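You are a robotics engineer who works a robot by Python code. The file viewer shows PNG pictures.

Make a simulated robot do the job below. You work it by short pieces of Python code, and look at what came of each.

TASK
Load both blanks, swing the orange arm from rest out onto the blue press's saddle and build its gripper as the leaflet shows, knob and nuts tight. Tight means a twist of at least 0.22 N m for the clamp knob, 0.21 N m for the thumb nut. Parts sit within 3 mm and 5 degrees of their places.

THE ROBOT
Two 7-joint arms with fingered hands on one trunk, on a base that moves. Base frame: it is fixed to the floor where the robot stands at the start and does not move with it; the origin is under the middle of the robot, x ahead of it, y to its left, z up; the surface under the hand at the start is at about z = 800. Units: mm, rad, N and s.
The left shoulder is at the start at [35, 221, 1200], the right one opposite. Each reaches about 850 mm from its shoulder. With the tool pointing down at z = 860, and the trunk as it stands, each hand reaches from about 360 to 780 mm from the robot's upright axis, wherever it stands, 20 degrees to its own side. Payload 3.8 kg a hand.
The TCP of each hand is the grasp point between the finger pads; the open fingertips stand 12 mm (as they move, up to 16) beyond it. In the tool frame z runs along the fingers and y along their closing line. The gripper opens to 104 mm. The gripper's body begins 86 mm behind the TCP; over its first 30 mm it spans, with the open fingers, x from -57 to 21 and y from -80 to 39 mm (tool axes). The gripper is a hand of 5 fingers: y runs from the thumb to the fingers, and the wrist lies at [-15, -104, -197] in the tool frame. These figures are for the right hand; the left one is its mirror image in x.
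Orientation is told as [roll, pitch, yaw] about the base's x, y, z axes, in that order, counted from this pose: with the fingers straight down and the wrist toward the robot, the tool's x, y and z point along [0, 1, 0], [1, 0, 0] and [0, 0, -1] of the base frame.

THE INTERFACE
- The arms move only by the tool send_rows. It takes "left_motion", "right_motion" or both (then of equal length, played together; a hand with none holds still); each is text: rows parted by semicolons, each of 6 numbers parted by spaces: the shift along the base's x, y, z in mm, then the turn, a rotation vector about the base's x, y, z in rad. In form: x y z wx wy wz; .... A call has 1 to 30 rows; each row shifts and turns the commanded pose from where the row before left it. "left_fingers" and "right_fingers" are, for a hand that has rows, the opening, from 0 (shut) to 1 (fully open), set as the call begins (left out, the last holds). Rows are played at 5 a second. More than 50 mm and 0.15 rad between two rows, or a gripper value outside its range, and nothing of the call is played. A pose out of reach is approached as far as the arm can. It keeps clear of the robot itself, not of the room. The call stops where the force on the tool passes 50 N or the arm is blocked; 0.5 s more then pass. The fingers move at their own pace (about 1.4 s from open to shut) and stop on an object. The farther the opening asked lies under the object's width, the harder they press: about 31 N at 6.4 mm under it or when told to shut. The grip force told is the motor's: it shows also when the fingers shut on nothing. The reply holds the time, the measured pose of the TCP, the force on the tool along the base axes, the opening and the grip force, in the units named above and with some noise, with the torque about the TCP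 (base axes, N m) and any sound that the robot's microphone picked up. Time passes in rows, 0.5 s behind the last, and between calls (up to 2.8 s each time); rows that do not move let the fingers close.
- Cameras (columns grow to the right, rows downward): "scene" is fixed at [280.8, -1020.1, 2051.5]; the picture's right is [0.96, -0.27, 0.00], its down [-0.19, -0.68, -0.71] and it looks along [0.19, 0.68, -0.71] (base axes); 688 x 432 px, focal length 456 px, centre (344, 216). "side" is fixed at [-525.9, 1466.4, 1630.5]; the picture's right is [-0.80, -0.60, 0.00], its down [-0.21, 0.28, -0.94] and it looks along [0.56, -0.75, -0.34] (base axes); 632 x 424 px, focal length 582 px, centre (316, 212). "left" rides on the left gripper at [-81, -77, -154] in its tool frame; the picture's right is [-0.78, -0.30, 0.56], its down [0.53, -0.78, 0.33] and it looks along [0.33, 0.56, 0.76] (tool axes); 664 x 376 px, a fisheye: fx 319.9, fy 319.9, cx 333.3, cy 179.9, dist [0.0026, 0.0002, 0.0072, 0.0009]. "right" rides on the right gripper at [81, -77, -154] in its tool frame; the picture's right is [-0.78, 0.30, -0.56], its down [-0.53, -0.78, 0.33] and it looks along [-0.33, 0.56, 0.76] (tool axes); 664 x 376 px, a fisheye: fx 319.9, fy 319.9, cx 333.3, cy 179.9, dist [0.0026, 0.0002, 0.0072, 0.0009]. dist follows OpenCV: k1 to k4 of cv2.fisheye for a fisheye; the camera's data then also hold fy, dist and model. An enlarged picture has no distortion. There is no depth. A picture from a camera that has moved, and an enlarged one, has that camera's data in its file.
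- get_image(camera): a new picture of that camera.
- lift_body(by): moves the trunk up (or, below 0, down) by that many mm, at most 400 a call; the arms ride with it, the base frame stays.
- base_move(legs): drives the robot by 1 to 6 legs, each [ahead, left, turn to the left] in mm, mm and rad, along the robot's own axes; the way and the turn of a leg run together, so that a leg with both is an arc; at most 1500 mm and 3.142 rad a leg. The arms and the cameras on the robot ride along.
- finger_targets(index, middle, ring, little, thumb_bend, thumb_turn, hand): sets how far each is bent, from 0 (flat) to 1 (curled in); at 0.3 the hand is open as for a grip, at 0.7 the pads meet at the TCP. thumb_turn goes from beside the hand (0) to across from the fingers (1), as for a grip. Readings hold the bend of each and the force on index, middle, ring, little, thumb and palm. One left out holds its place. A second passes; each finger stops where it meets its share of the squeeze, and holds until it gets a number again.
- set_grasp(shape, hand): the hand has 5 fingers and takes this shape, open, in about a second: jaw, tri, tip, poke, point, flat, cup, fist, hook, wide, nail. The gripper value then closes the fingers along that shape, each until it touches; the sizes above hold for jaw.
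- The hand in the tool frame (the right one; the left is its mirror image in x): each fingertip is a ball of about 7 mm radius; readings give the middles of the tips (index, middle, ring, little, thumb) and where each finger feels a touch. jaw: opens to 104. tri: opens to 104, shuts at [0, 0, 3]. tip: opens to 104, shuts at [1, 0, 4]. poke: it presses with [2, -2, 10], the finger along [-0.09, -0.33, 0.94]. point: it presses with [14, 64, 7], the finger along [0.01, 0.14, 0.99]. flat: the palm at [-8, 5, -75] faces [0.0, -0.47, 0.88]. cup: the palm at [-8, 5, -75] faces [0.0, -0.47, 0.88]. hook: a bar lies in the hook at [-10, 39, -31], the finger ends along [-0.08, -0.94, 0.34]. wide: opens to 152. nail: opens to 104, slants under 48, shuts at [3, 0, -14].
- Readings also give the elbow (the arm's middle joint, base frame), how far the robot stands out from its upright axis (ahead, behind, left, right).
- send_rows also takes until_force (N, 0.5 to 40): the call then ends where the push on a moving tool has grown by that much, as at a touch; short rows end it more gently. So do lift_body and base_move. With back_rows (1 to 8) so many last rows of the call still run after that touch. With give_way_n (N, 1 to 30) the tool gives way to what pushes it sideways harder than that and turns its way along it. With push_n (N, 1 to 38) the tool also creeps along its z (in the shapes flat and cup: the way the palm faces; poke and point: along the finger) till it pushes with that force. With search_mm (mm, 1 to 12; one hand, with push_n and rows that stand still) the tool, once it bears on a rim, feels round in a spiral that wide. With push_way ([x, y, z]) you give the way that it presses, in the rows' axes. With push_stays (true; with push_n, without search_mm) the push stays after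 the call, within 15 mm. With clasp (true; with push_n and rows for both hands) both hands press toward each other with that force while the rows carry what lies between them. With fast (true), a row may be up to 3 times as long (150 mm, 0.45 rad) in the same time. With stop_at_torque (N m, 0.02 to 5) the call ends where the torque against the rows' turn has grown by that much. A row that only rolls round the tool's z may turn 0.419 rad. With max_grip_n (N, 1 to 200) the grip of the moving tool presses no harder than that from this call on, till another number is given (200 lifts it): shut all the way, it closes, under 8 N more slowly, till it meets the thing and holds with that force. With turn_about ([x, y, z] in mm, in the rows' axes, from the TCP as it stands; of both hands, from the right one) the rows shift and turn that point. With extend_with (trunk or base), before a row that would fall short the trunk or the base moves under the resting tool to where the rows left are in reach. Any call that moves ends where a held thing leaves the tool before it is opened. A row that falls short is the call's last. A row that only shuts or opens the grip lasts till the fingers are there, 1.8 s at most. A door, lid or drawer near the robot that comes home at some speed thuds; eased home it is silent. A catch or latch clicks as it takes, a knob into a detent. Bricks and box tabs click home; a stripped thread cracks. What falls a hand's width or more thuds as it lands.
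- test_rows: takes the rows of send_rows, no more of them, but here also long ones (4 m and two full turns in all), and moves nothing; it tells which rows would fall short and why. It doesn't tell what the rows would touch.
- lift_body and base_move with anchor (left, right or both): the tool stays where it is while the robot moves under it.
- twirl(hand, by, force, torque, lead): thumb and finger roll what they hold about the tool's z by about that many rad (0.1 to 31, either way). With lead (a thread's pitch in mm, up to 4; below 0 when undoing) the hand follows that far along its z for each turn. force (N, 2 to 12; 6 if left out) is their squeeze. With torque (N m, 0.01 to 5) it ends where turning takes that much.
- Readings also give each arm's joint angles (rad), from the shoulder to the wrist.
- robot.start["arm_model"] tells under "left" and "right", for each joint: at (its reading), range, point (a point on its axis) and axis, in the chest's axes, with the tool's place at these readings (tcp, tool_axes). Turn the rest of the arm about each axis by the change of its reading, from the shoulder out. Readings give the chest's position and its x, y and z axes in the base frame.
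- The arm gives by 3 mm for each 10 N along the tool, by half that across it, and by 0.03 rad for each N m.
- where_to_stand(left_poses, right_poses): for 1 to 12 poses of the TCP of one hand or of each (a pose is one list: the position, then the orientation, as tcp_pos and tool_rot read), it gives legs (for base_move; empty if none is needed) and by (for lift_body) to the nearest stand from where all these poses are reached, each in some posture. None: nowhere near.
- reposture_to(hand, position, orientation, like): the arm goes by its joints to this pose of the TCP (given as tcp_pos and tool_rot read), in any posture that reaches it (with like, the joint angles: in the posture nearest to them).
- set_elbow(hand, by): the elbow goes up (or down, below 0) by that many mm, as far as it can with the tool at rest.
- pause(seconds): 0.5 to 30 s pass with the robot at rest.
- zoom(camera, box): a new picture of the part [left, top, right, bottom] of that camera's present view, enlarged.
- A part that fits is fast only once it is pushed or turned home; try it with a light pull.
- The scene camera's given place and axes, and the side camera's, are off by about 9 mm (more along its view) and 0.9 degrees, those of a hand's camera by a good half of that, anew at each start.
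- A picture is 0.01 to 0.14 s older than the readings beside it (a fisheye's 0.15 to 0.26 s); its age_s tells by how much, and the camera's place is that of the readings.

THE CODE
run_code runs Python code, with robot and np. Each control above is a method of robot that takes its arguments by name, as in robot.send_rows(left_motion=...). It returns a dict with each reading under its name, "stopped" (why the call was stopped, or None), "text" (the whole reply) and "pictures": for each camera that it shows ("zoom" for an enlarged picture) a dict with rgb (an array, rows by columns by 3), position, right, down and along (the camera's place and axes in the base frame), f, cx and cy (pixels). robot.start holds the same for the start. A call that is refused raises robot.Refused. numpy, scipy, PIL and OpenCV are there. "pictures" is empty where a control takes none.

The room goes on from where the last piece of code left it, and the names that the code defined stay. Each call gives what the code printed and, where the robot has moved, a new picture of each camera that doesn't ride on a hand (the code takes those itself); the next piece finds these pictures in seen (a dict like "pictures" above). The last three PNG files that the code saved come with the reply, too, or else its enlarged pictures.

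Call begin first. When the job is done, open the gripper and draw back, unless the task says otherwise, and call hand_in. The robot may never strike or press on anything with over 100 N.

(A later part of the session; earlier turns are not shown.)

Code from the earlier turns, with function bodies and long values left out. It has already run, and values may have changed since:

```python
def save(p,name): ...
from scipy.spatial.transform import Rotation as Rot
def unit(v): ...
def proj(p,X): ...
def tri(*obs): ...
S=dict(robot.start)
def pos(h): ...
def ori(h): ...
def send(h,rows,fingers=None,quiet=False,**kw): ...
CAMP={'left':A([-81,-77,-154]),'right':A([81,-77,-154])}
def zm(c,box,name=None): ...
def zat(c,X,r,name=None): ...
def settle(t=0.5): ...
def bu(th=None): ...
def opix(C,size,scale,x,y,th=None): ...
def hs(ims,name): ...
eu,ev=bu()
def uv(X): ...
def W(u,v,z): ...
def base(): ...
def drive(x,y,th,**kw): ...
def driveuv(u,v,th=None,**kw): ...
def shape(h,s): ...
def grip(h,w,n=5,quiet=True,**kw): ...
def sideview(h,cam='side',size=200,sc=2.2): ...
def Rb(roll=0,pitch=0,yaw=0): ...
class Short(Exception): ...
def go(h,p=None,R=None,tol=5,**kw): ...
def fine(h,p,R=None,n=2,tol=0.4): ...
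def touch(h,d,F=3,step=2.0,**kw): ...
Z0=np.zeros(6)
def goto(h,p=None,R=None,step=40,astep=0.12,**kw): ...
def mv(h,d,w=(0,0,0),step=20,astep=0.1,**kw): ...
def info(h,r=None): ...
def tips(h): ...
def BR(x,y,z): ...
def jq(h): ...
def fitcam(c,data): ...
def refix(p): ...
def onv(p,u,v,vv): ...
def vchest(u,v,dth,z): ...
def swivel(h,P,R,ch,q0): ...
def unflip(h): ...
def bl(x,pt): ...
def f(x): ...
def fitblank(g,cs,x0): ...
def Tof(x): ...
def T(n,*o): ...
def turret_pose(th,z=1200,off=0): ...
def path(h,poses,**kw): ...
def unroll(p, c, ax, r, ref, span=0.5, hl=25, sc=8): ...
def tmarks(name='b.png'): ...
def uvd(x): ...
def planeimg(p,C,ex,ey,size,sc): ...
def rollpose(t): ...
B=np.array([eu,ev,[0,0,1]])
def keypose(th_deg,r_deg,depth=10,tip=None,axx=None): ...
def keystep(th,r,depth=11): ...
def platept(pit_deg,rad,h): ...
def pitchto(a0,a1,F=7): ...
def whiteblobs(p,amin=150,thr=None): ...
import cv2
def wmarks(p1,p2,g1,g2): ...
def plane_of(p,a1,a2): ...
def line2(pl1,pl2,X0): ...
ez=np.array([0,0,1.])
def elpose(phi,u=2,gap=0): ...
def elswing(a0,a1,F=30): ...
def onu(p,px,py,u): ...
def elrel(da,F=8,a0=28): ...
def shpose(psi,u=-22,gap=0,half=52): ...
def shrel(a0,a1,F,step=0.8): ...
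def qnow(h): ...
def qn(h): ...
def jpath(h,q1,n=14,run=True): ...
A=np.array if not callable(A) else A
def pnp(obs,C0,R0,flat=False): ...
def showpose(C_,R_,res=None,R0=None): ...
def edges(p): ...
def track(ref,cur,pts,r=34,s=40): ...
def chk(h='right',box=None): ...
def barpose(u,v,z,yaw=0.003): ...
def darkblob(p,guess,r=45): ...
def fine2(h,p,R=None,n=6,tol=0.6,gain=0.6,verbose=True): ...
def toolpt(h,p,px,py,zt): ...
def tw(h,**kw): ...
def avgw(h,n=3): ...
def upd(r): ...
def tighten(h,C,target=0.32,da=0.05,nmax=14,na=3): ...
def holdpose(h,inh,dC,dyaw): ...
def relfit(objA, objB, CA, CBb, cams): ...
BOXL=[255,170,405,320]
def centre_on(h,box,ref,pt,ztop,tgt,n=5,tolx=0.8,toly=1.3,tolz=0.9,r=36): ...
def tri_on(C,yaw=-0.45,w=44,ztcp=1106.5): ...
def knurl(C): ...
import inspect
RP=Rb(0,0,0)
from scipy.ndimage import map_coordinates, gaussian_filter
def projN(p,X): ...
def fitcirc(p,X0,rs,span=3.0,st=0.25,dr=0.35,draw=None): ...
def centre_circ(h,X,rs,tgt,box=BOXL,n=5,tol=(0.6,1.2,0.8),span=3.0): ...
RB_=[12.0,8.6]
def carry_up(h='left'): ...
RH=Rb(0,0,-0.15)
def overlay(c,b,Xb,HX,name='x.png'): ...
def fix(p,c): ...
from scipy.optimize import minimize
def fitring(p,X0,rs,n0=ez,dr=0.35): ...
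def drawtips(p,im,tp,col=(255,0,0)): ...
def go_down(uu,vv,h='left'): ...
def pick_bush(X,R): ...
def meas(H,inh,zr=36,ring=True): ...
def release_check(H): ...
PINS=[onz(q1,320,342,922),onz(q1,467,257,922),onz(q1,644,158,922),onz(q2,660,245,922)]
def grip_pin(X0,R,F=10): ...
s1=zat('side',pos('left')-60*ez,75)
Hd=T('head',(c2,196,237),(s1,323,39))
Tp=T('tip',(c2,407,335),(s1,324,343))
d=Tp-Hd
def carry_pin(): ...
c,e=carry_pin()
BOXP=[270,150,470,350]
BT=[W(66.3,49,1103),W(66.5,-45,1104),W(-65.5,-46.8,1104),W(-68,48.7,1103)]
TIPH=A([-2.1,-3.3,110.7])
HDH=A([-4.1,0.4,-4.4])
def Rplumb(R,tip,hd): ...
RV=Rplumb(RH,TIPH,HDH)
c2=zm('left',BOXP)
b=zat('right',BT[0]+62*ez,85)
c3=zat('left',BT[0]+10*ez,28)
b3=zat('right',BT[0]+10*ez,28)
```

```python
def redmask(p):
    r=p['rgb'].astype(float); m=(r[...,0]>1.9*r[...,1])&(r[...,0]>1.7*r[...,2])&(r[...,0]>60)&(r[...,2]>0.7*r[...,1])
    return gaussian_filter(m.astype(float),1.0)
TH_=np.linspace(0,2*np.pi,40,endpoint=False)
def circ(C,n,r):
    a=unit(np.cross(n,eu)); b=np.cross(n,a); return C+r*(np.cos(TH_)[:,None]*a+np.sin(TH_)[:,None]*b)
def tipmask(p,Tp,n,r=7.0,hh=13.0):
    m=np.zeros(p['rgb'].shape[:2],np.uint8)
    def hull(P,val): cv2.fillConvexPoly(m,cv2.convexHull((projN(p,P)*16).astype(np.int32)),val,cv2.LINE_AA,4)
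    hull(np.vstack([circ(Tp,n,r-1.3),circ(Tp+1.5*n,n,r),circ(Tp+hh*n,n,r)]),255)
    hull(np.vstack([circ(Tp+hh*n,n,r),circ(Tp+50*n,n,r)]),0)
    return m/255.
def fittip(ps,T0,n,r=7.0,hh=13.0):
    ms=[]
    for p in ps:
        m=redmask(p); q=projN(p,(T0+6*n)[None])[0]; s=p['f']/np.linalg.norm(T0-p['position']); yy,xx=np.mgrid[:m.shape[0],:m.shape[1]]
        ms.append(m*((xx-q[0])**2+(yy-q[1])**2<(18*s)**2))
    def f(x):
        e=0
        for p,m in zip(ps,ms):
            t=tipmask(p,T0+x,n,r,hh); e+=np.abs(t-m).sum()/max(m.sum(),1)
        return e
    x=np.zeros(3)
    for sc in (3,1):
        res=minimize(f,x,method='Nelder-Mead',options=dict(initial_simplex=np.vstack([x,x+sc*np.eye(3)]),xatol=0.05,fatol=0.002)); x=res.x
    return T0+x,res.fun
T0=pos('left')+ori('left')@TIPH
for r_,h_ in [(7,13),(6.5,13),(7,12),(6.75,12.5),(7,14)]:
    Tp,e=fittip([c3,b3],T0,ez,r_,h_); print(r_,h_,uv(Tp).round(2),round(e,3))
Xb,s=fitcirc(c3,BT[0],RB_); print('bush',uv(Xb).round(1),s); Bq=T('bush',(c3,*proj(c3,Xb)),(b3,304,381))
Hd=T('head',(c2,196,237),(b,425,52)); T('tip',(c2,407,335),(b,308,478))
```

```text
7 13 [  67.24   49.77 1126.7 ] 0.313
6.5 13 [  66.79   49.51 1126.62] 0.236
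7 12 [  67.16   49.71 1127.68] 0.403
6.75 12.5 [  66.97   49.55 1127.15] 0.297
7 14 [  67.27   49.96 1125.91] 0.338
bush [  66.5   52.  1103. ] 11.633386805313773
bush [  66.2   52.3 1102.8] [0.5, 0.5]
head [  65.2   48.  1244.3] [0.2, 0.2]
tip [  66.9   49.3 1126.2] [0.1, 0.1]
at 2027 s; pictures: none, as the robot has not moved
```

```python
def pinmeas(Bq,rray,Tg=None):
    settle(0.6)
    c3=zat('left',Bq+10*ez,28); b3=zat('right',Bq+10*ez,28)
    Tg=pos('left')+ori('left')@TIPH if Tg is None else Tg
    Tp,e=fittip([c3,b3],Tg,ez,6.5,13)
    Xb,s=fitcirc(c3,Bq,RB_,span=4); Bn,er=tri((c3,*proj(c3,Xb)),rray)
    print('tip',uv(Tp).round(1),round(e,2),'bush',uv(Bn).round(1),er,round(s,1),'bush-tip',(B@(Bn-Tp)).round(1),'F',S['left_force'],S['left_finger forces'])
    ims=[]
    for p in (c3,b3):
        im=p['rgb'].copy()
        for C_,r_,col in [(Bn,12,(255,0,0)),(Tp,5.2,(0,255,0)),(Tp+13*ez,6.5,(0,255,0))]:
            for q in projN(p,circ(C_,ez,r_)): cv2.circle(im,(int(q[0]),int(q[1])),1,col,-1)
        ims.append(im)
    hs(ims,'x.png'); return Tp,Bn
Tp,e=fittip([c3,b3],T0,ez,6.5,13)
Rt=ori('left'); TIPH=Rt.T@(Tp-pos('left')); HDH=Rt.T@(Hd-pos('left')); print(TIPH,HDH)
RV=Rplumb(Rt,TIPH,HDH); RRAY=(b3,304,381)
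P=Bq+4*ez-RV@TIPH
go('left',P,RV,step=4); fine2('left',P,RV)
Tp,Bn=pinmeas(Bq,RRAY)
```

```text
[ -1.565  -3.592 110.266] [-5.394 -0.847 -7.308]
left uv [  67.4   56.5 1216.6] err [-0.4 -0.8 -0.4] rpy [-0.032 -0.025 -0.011] F [-0.1 -0.2 -0.8] w 14.8  
left fine2 5 uv [  65.9   57.3 1217.2] err [-2.  -0.   0.2] [ 0.001 -0.002 -0.001]
tip [  64.8   53.  1107.7] 0.91 bush [  64.1   50.5 1103. ] [0.0, 0.0] 11.5 bush-tip [-0.7 -2.5 -4.7] F [0.3, -0.4, -0.7] [7.2, 2.0, 0.0, 0.0, 7.3, 0.0]
at 2033 s; pictures: scene, side, x.png
```

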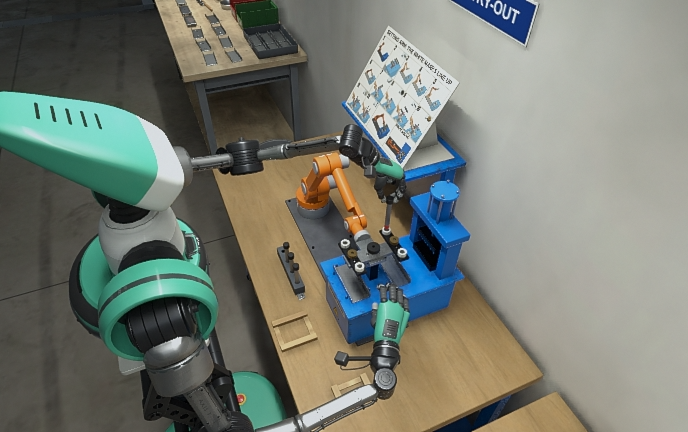

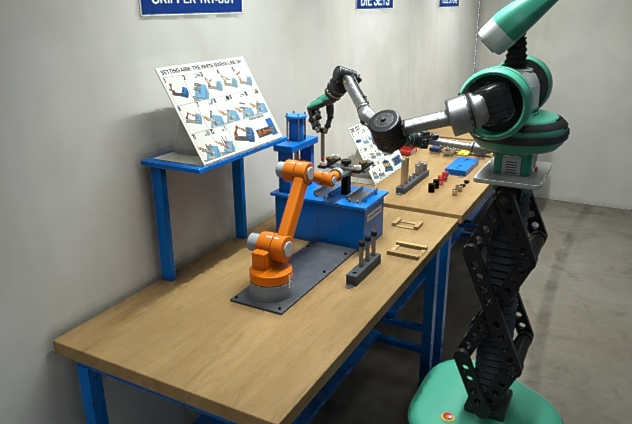

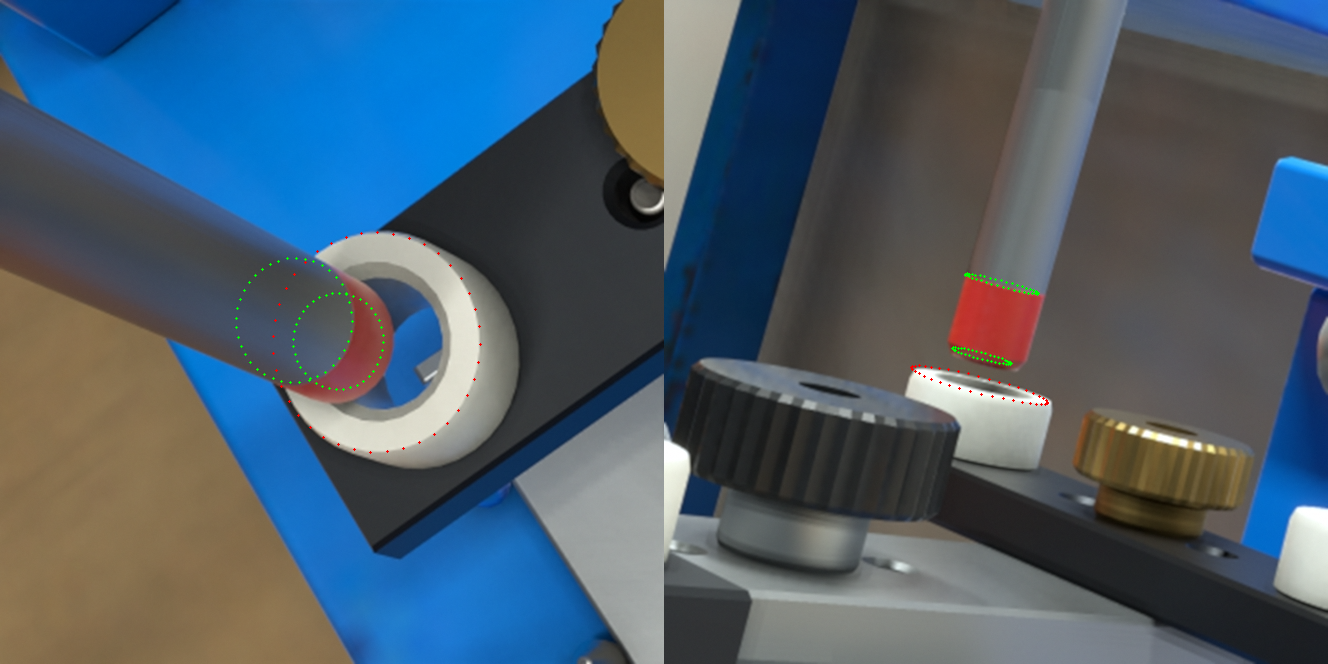

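```python
def redmask(p):
    r=p['rgb'].astype(float); m=(r[...,0]>1.35*r[...,1])&(r[...,0]>1.3*r[...,2])&(r[...,0]>95)&(r[...,2]>0.72*r[...,1])
    return gaussian_filter(m.astype(float),1.0)
Tp,Bn=pinmeas(Bn,RRAY)
def nudge(d,g=0.8):
    send('left',[np.r_[A(d)*g/2,0,0,0]]*2+[Z0,Z0],quiet=True)
for k in range(4):
    d=Bn-Tp; d[2]+=3.5
    if np.linalg.norm(d[:2])<0.8: break
    nudge(d); Tp,Bn=pinmeas(Bn,RRAY)
```

```text
tip [  65.5   52.7 1107.5] 0.22 bush [  64.1   50.5 1103. ] [0.0, 0.0] 11.7 bush-tip [-1.4 -2.2 -4.4] F [-0.4, -0.1, -0.3] [7.6, 1.8, 0.1, 0.0, 7.9, 0.0]
tip [  65.5   51.3 1107.6] 0.24 bush [  65.5   51.4 1102.9] [0.6, 0.6] 11.7 bush-tip [ 0.   0.  -4.6] F [-0.2, 0.0, -0.9] [8.1, 1.4, 0.0, 0.0, 8.4, 0.0]
at 2036 s; pictures: scene, side, x.png
```

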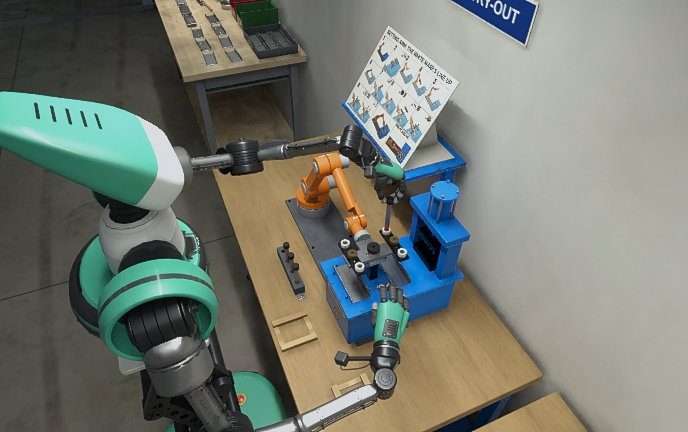

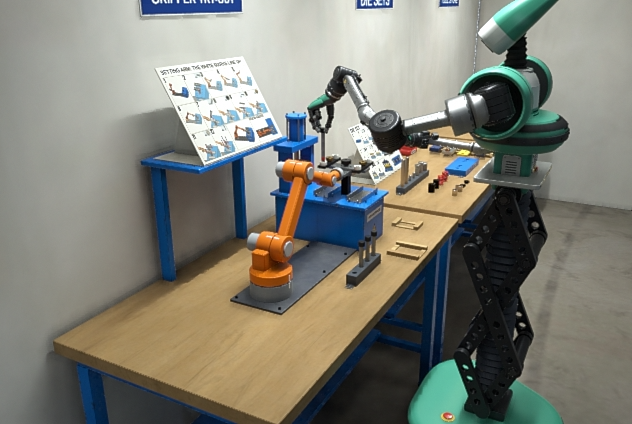

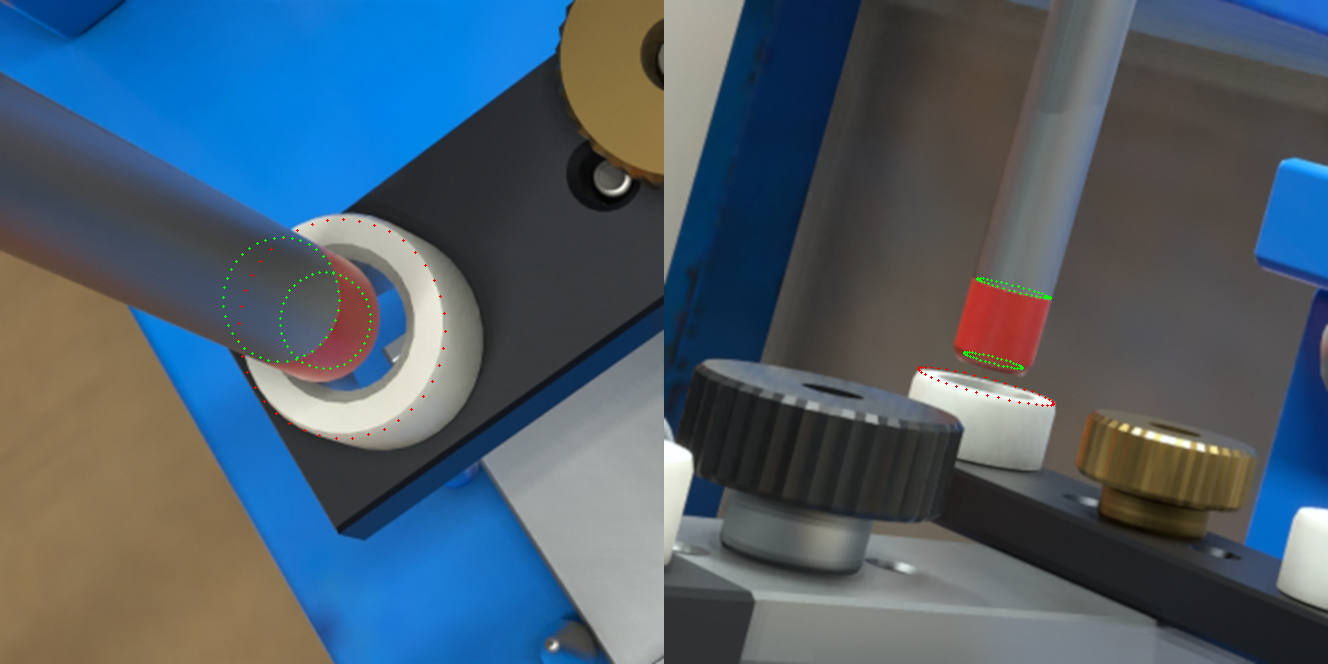

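```python
r=touch('left',-15*ez,F=2.0,step=1.0); settle(0.5)
def pinview(Bq):
    c2=zm('left',BOXP); b=zat('right',Bq+40*ez,85); hs([c2['rgb'],b['rgb']],'x.png'); print(uv(pos('left')).round(1),avgw('left',2),S['left_finger forces'],S['left_width']); return c2,b
c2,b=pinview(Bn)
```

```text
left touch uv [  66.5   56.2 1201.9] F [-0.2  0.6  0. ] M [-0.02 -0.02  0.01] ff [7.4, 1.4, 0.1, 0.0, 7.5, 0.0] None 
[  66.6   56.1 1202.2] (array([-0.05, -0.1 , -0.35]), array([ 0.015, -0.005,  0.   ])) [7.3, 1.3, 0.0, 0.0, 7.5, 0.0] 14.5
at 2041 s; pictures: scene, side, x.png
```

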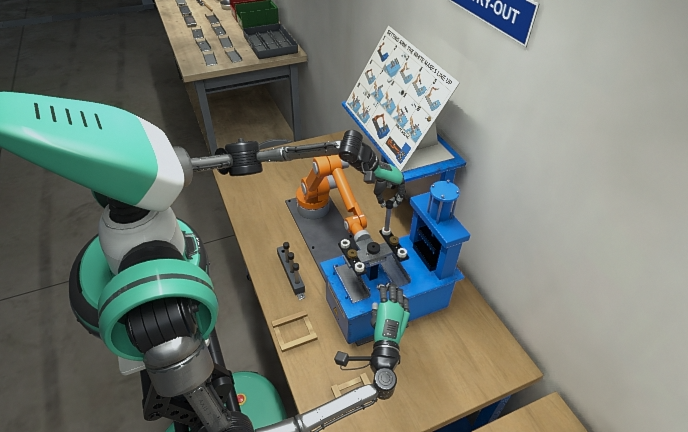

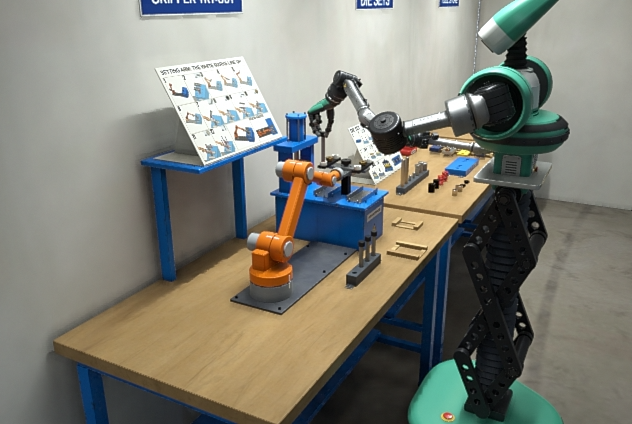

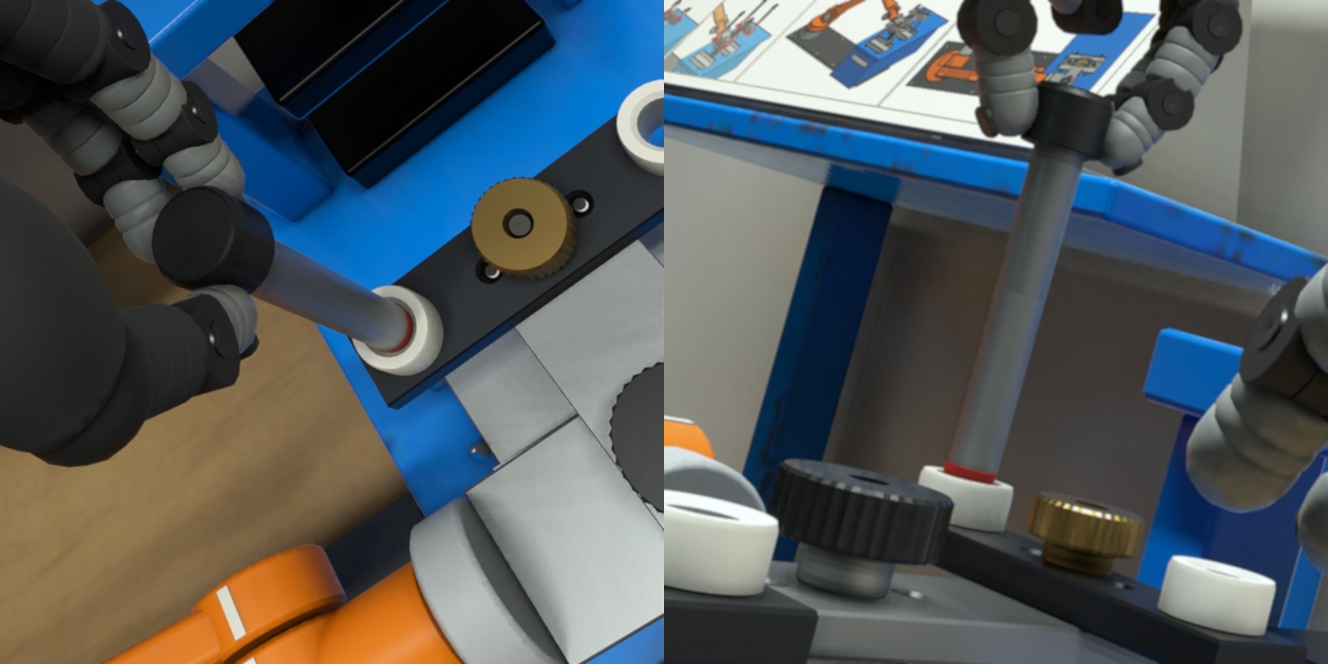

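```python
for k in range(2):
    r=touch('left',-35*ez,F=2.5,step=2.0)
    if r['stopped']: break
settle(0.5); c2,b=pinview(Bn-30*ez)
```

```text
left touch uv [  65.2   56.4 1168.3] F [ 0.2 -0.2 -1.5] M [-0.05  0.02  0.  ] ff [7.4, 1.4, 0.0, 0.0, 7.3, 0.1] None 
left touch uv [  66.4   55.7 1134.7] F [ 0.2  0.5 -1. ] M [-0.01 -0.02  0.01] ff [7.9, 1.5, 0.0, 0.0, 8.0, 0.0] None 
[  66.3   55.8 1134.8] (array([ 0.05,  0.  , -0.5 ]), array([-0.005,  0.01 ,  0.   ])) [7.8, 1.5, 0.0, 0.0, 8.2, 0.0] 15.5
at 2050 s; pictures: scene, side, x.png
```

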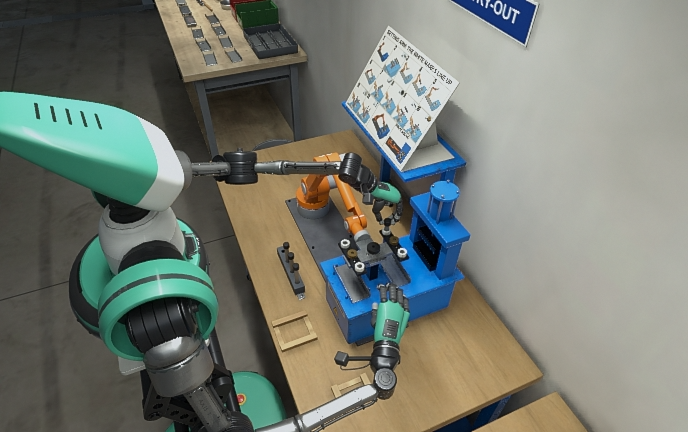

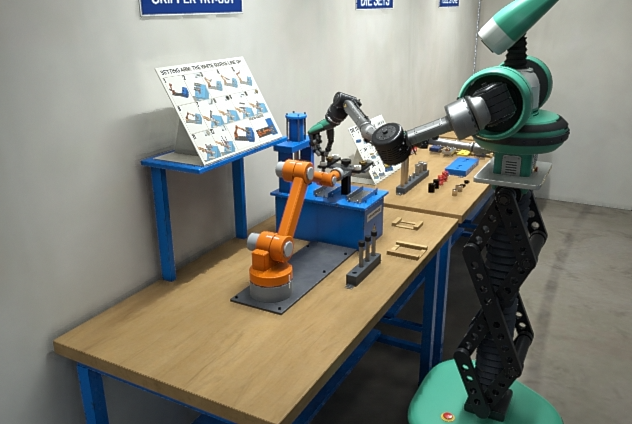

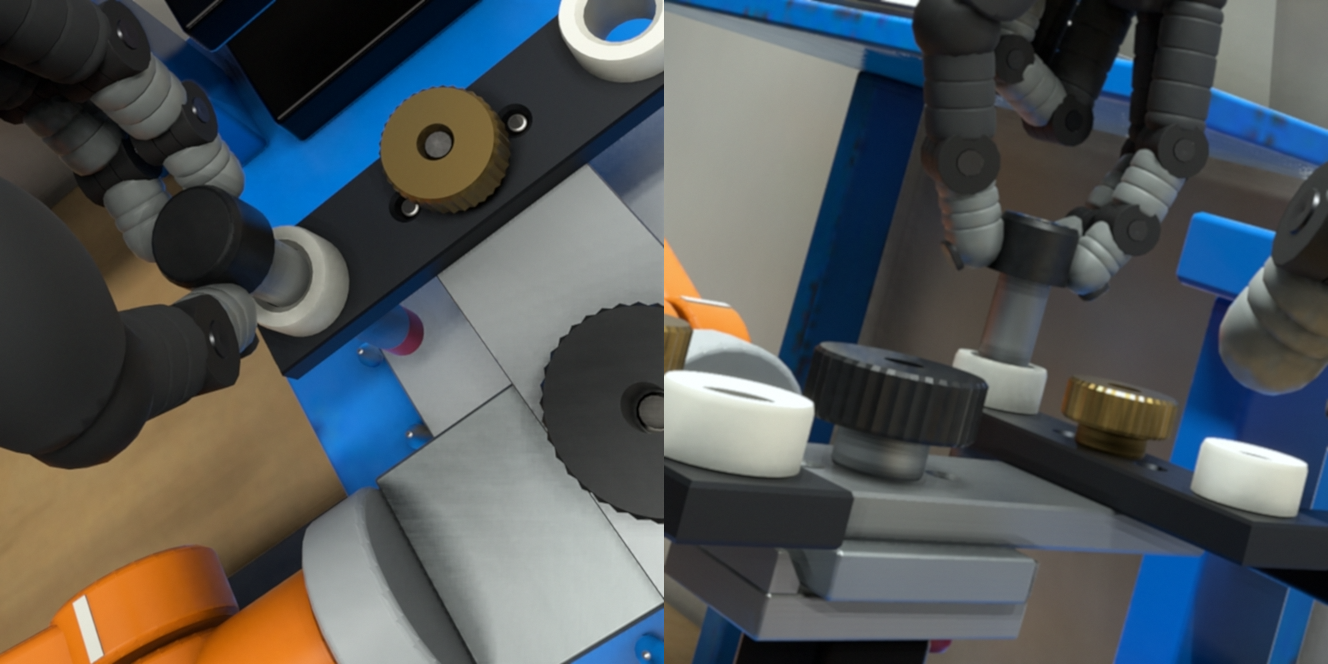

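```python
r=touch('left',-26*ez,F=2.2,step=1.0); settle(0.5)
b0=zat('right',Bn+5*ez,40)
grip('left',36,n=5,max_grip_n=6); settle(0.5)
go('left',pos('left')+32*ez,step=6); settle(0.7)
c2=zm('left',BOXP); b=zat('right',Bn-40*ez,100); s1=zat('side',Bn-50*ez,90); hs([b0['rgb'],b['rgb'],s1['rgb']],'x.png'); save(c2,'a.png')
```

```text
left touch uv [  66.1   55.1 1110.2] F [-0.2 -0.8  0.9] M [ 0.03 -0.02 -0.01] ff [7.6, 2.9, 0.0, 0.0, 8.0, 0.1] stopped in row 24 (left hand): the force on the tool changed by as much as was asked; the commanded pose now lies on the row's line, as far along as the tool got stopped in row 24 (left hand): the force on the tool changed by as much as was asked; the commanded pose now lies on the row's line, as far along as the tool got
left uv [  64.9   56.7 1141.8] err [-1.5  1.3 -0.1] rpy [-0.032 -0.025 -0.011] F [-0.1  0.9 -0.4] w 36.6
at 2061 s; pictures: scene, side, x.png, a.png
```

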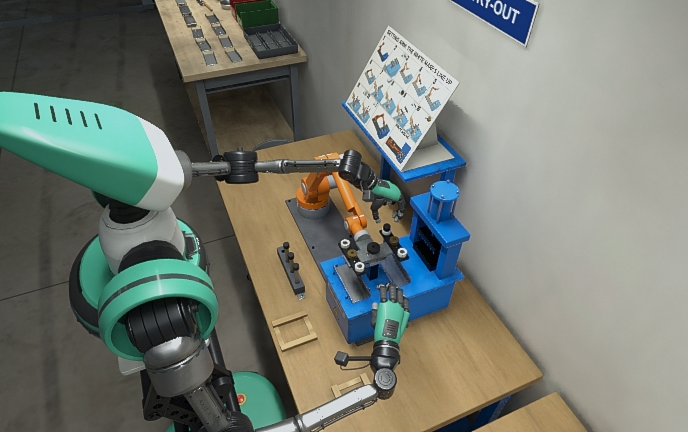

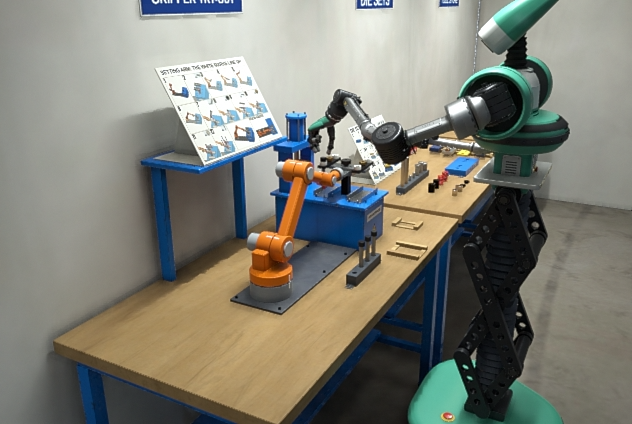

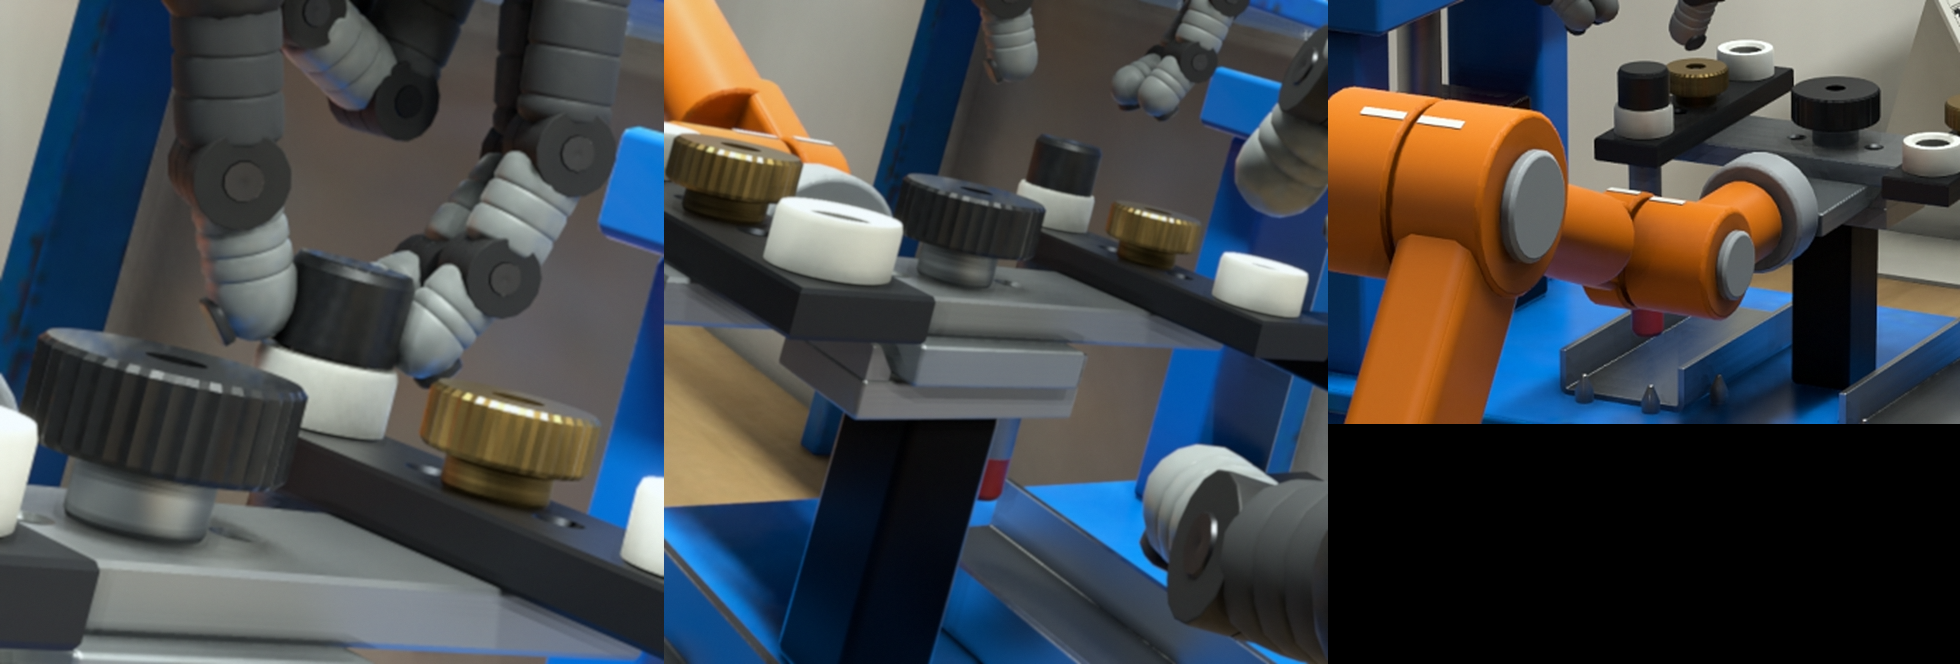

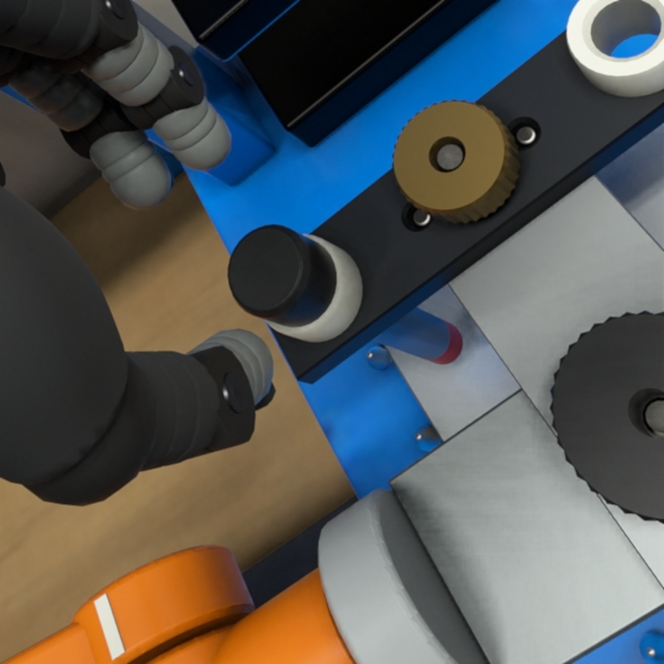

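```python
def to_pin(i):
    p=uv(pos('left'))
    go('left',W(p[0],p[1],1170),step=15)
    go('left',W(-60,50,1172),RP,step=30)
    go('left',W(-150,110,1140),RP,step=30)
    go('left',W(-180,185,1045),RP,step=30)
    go('left',PINS[i]+70*ez,RP,step=30)
    go('left',PINS[i]+25*ez,RP,step=15); grip('left',34,n=3,max_grip_n=9)
src=inspect.getsource(grip_pin).replace('tg=A([-0.2,0.0,-3.2])','tg=A([0.6,0.0,-3.2])'); exec(src)
to_pin(1)
INH,REF=grip_pin(PINS[1],RP)
```

```text
left uv [  65.7   56.3 1171.9] err [ 0.8 -0.2  1.9] rpy [-0.032 -0.025 -0.011] F [ 1.  -0.2  0.2] w 36.6  
left uv [ -60.3   50.4 1171.2] err [-0.3  0.4 -0.8] rpy [0.002 0.003 0.143] F [-0.3 -0.3  0.3] w 36.7  
left uv [-150.3  109.1 1140.7] err [-0.2 -0.9  0.7] rpy [0.002 0.005 0.141] F [-0.5  1.   0.4] w 36.7  
left uv [-180.2  184.8 1044.7] err [-0.1 -0.2 -0.3] rpy [-0.001 -0.006  0.14 ] F [ 0.  -0.3 -0.4] w 36.7  
left uv [-186.   271.   992.3] err [-0.7  1.6  0.3] rpy [0.004 0.006 0.137] F [ 0.1  0.5 -0.8] w 36.7  
left uv [-186.1  266.9  947. ] err [-0.2 -2.5  0. ] rpy [-0.002 -0.004  0.137] F [ 0.5 -0.4 -0.3] w 36.7  
pin [-187.3  268.1  920.8] 11.3
left uv [-185.2  266.5  932.4] err [ 2.2 -0.7  0.8] rpy [-0.002 -0.006  0.137] F [0.4 0.7 0. ] w 32.8  
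left touch uv [-188.5  268.5  917.1] F [ 0.5 -0.3 -0.7] M [ 0.    0.03 -0.02] ff [0.0, 0.0, 0.0, 0.0, 0.0, 0.0] None 
  centre 0 [-186.1  269.2  920.8] 10.5 [ 0.17  2.2  -0.49]
  centre 1 [-185.5  269.6  920.8] 11.5 [-0.35 -0.6  -0.4 ]
14.6 [5.6, 4.4, 0.1, 0.1, 9.3, 0.0] (array([-0.2 , -0.4 , -0.25]), array([0.02, 0.01, 0.  ]))
  tips [[-9.0, 15.3, 3.9], [9.2, 13.6, 3.3], [25.3, -4.2, -66.2], [36.1, -6.3, -70.8], [0.3, -15.4, 3.1]] touch [[-7.2, 10.6, 4.2], [6.1, 9.9, 3.4], None, None, [-1.7, -9.0, 2.6]]
in tool [ 0.32  1.78 -3.79] 10.4
left uv [-186.   268.3  929.4] err [-0.8 -1.3  0.4] rpy [-0.002 -0.004  0.137] F [-0.8 -0.4 -0.9] w 14.6  
(array([-0.133,  0.267, -0.633]), array([ 0.013,  0.013, -0.017])) 14.6 [5.7, 4.5, 0.0, 0.0, 9.3, 0.1]
at 2083 s; pictures: scene, side, x.png
```

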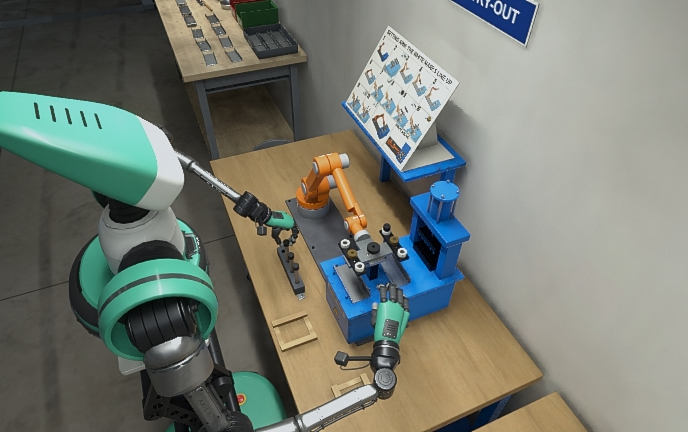

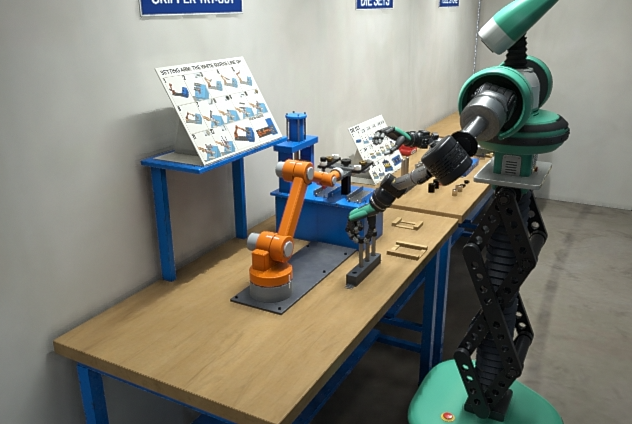

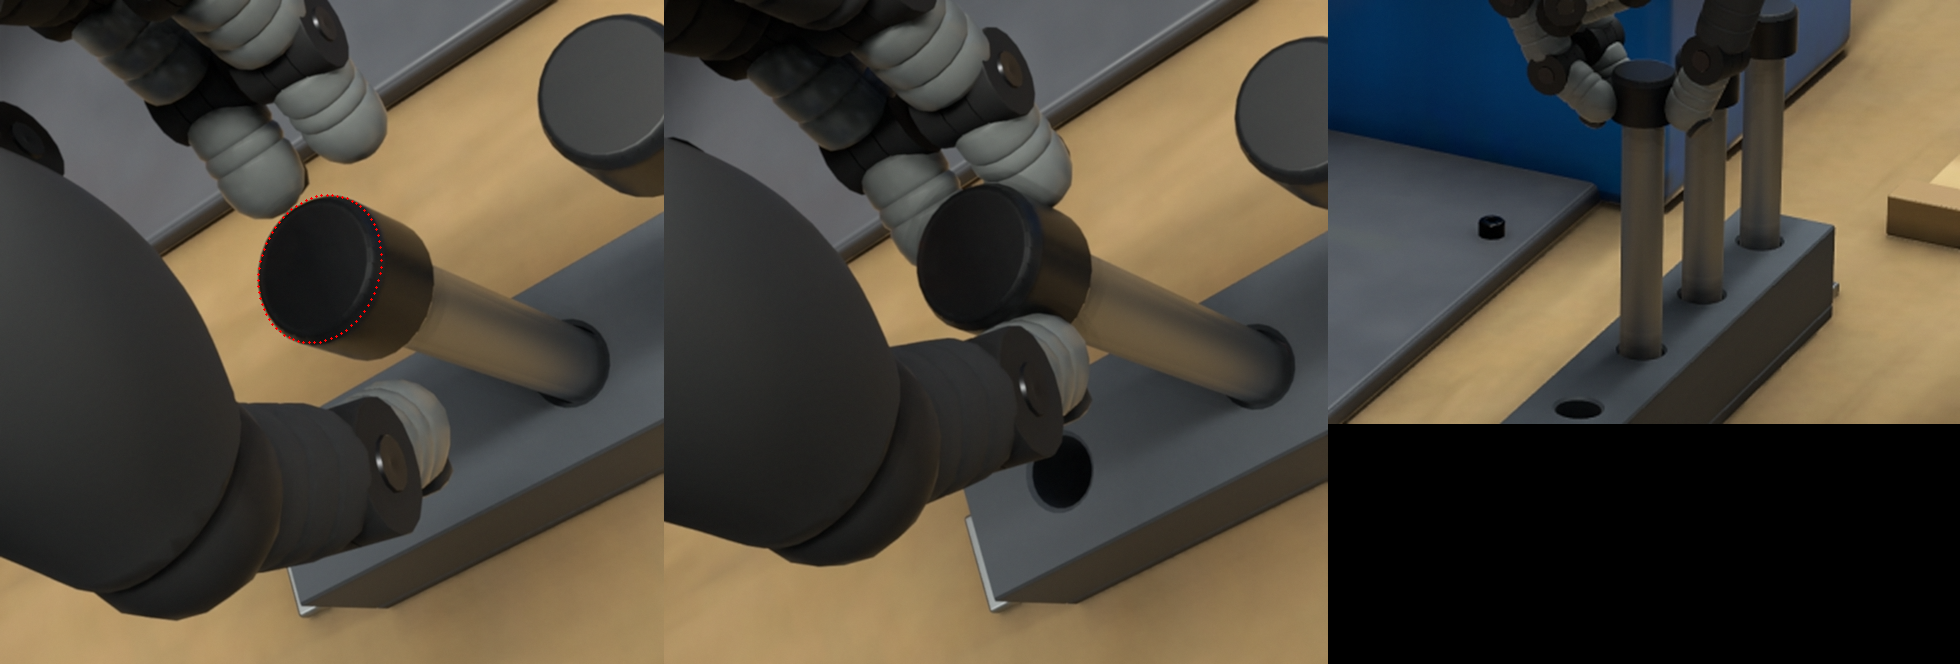

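```python
r=touch('left',45*ez,F=4,step=3); settle(0.5)
REF=zm('left',BOXL); HP=[(300,215),(400,240)]
cam=pos('right')+ori('right')@CAMP['right']; Rr=Rot.from_rotvec([0,0,-0.2]).as_matrix()@ori('right')
go('right',cam-Rr@CAMP['right'],Rr,step=15)
c,e=carry_pin()
TIPH=A([0,0,111.]); HDH=A([0,1,-6.5])
go('left',W(-40,10,1250),RH,step=12)
go('left',BT[1]+22*ez-RH@TIPH,RH,step=12); settle(0.7)
def pinfirst(Bq):
    global c2,b,c3,b3
    c2=zm('left',BOXP); b=zat('right',Bq+62*ez,85); hs([c2['rgb'],b['rgb']],'x.png')
    c3=zat('left',Bq+10*ez,28); b3=zat('right',Bq+10*ez,28); hs([c3['rgb'],b3['rgb']],'a.png')
pinfirst(BT[1])
```

```text
left touch uv [-186.2  269.1  974.8] F [-0.4  0.5 -0.6] M [-0.04  0.03  0.  ] ff [6.1, 5.0, 0.0, 0.0, 9.4, 0.0] None 
right uv [ -48.8 -200.  1119.7] err [ 0.1  1.  -1.3] rpy [ 0.588 -0.99   0.534] F [ 0.1  0.4 -0.2] w 34.0  
left uv [-186.3  269.1 1065.7] err [-0.1  0.1  0.7] rpy [0.001 0.004 0.149] F [-0.1  0.5 -0.4] w 15.8  
left uv [-165.3  199.5 1084.7] err [-0.2 -0.5 -0.3] rpy [-0.001 -0.002  0.138] F [ 1.  -0.2 -1.3] w 15.4  
left uv [-140.4  151.5 1150.6] err [-0.6  1.4  0.6] rpy [0.003 0.004 0.141] F [ 0.  0. -1.] w 15.4  
left uv [-119.2   88.  1244.8] err [ 1.1 -1.9 -0.2] rpy [-0.003  0.002  0.141] F [-0.6 -0.2 -0.8] w 14.8  
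   shift [(2, 1, 0.93), (2, 0, 0.6)] ff [7.1, 5.2, 0.1, 0.0, 8.8, 0.0] w 14.8
left uv [ -40.3   11.2 1249.9] err [-0.5  1.2 -0.1] rpy [ 0.003 -0.001 -0.013] F [-0.2 -0.6 -0.6] w 14.7  
left uv [  67.   -46.6 1235.6] err [ 0.7 -1.5 -1.4] rpy [ 0.003 -0.002 -0.013] F [ 0.2  0.4 -1.1] w 14.7
at 2104 s; pictures: scene, side, x.png, a.png
```

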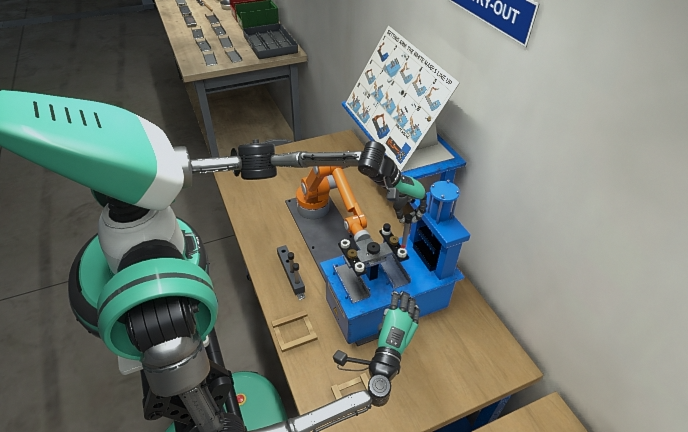

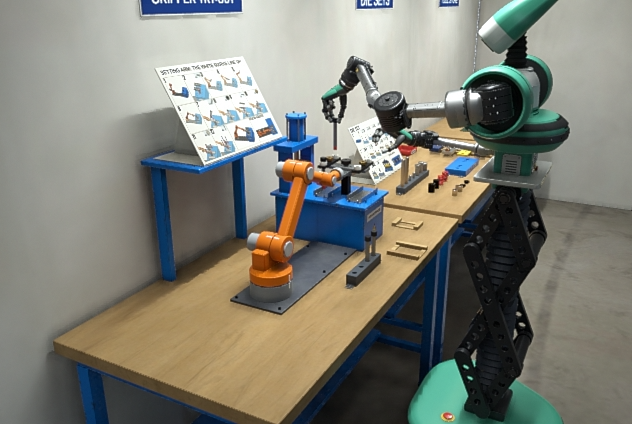

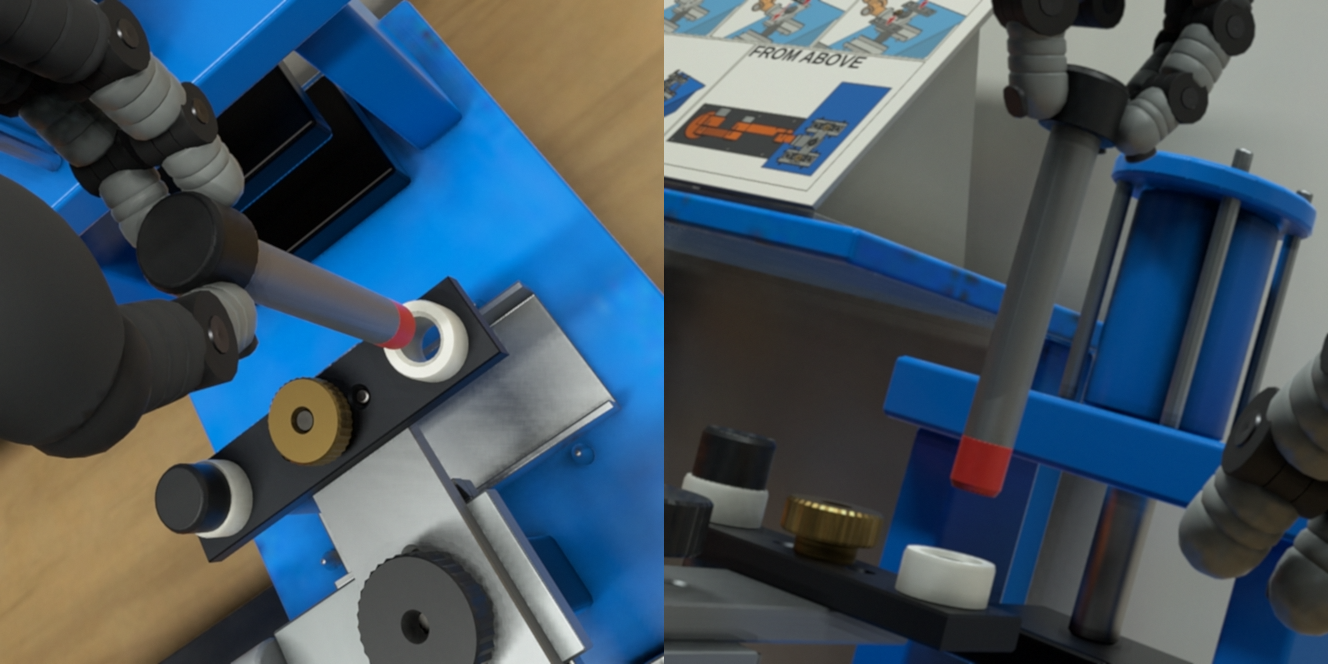

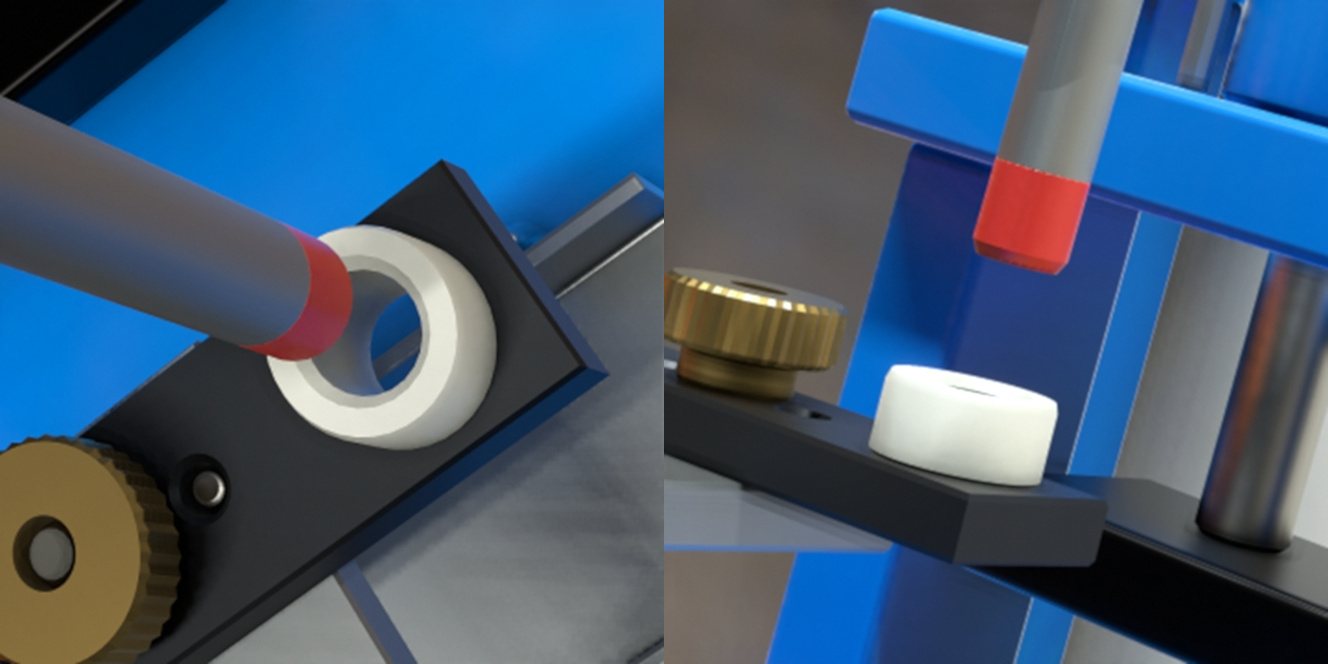

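```python
def pinalign(Bq,hl,hr,br):
    global TIPH,HDH,RV,RRAY
    Tp,e=fittip([c3,b3],pos('left')+ori('left')@TIPH,ez,6.5,13); Hd=T('head',(c2,*hl),(b,*hr))
    Xb,s=fitcirc(c3,Bq,RB_,span=5); RRAY=(b3,*br); Bq=T('bush',(c3,*proj(c3,Xb)),RRAY)
    print('tip',uv(Tp).round(1),round(e,2),'len',np.linalg.norm(Hd-Tp).round(1),'lean',(B@(Hd-Tp)).round(1))
    assert 113<np.linalg.norm(Hd-Tp)<122 and e<0.6
    Rt=ori('left'); TIPH=Rt.T@(Tp-pos('left')); HDH=Rt.T@(Hd-pos('left'))
    RV=Rplumb(Rt,TIPH,HDH)
    P=Bq+5*ez-RV@TIPH
    go('left',P,RV,step=4)
    Tp,Bn=pinmeas(Bq,RRAY)
    for k in range(5):
        d=Bn-Tp; d[2]+=3.8
        if np.linalg.norm(d[:2])<0.9: break
        nudge(d,0.7); Tp,Bn=pinmeas(Bn,RRAY)
    return Tp,Bn
Tp,Bn=pinalign(BT[1],(179,242),(433,76),(310,384))
```

```text
head [  66.2  -47.7 1241.9] [0.2, 0.2]
bush [  65.   -45.4 1105.5] [0.9, 0.9]
tip [  65.9  -46.8 1124.9] 0.37 len 117.0 lean [  0.3  -0.9 117. ]
left uv [  66.   -43.8 1221.5] err [0.1 0.6 0.4] rpy [-0.007  0.002 -0.013] F [ 0.1  0.1 -0.4] w 14.7  
tip [  65.4  -44.9 1110.5] 0.31 bush [  66.1  -44.  1105.3] [0.6, 0.6] 10.5 bush-tip [ 0.7  0.8 -5.3] F [0.3, 0.2, 0.7] [6.3, 4.4, 0.1, 0.1, 8.9, 0.0]
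tip [  65.   -44.4 1109.8] 0.24 bush [  65.   -44.5 1105.4] [0.3, 0.3] 11.0 bush-tip [ 0.  -0.1 -4.4] F [-0.1, -0.2, -0.3] [6.4, 4.5, 0.0, 0.0, 8.9, 0.1]
at 2107 s; pictures: scene, side, x.png
```

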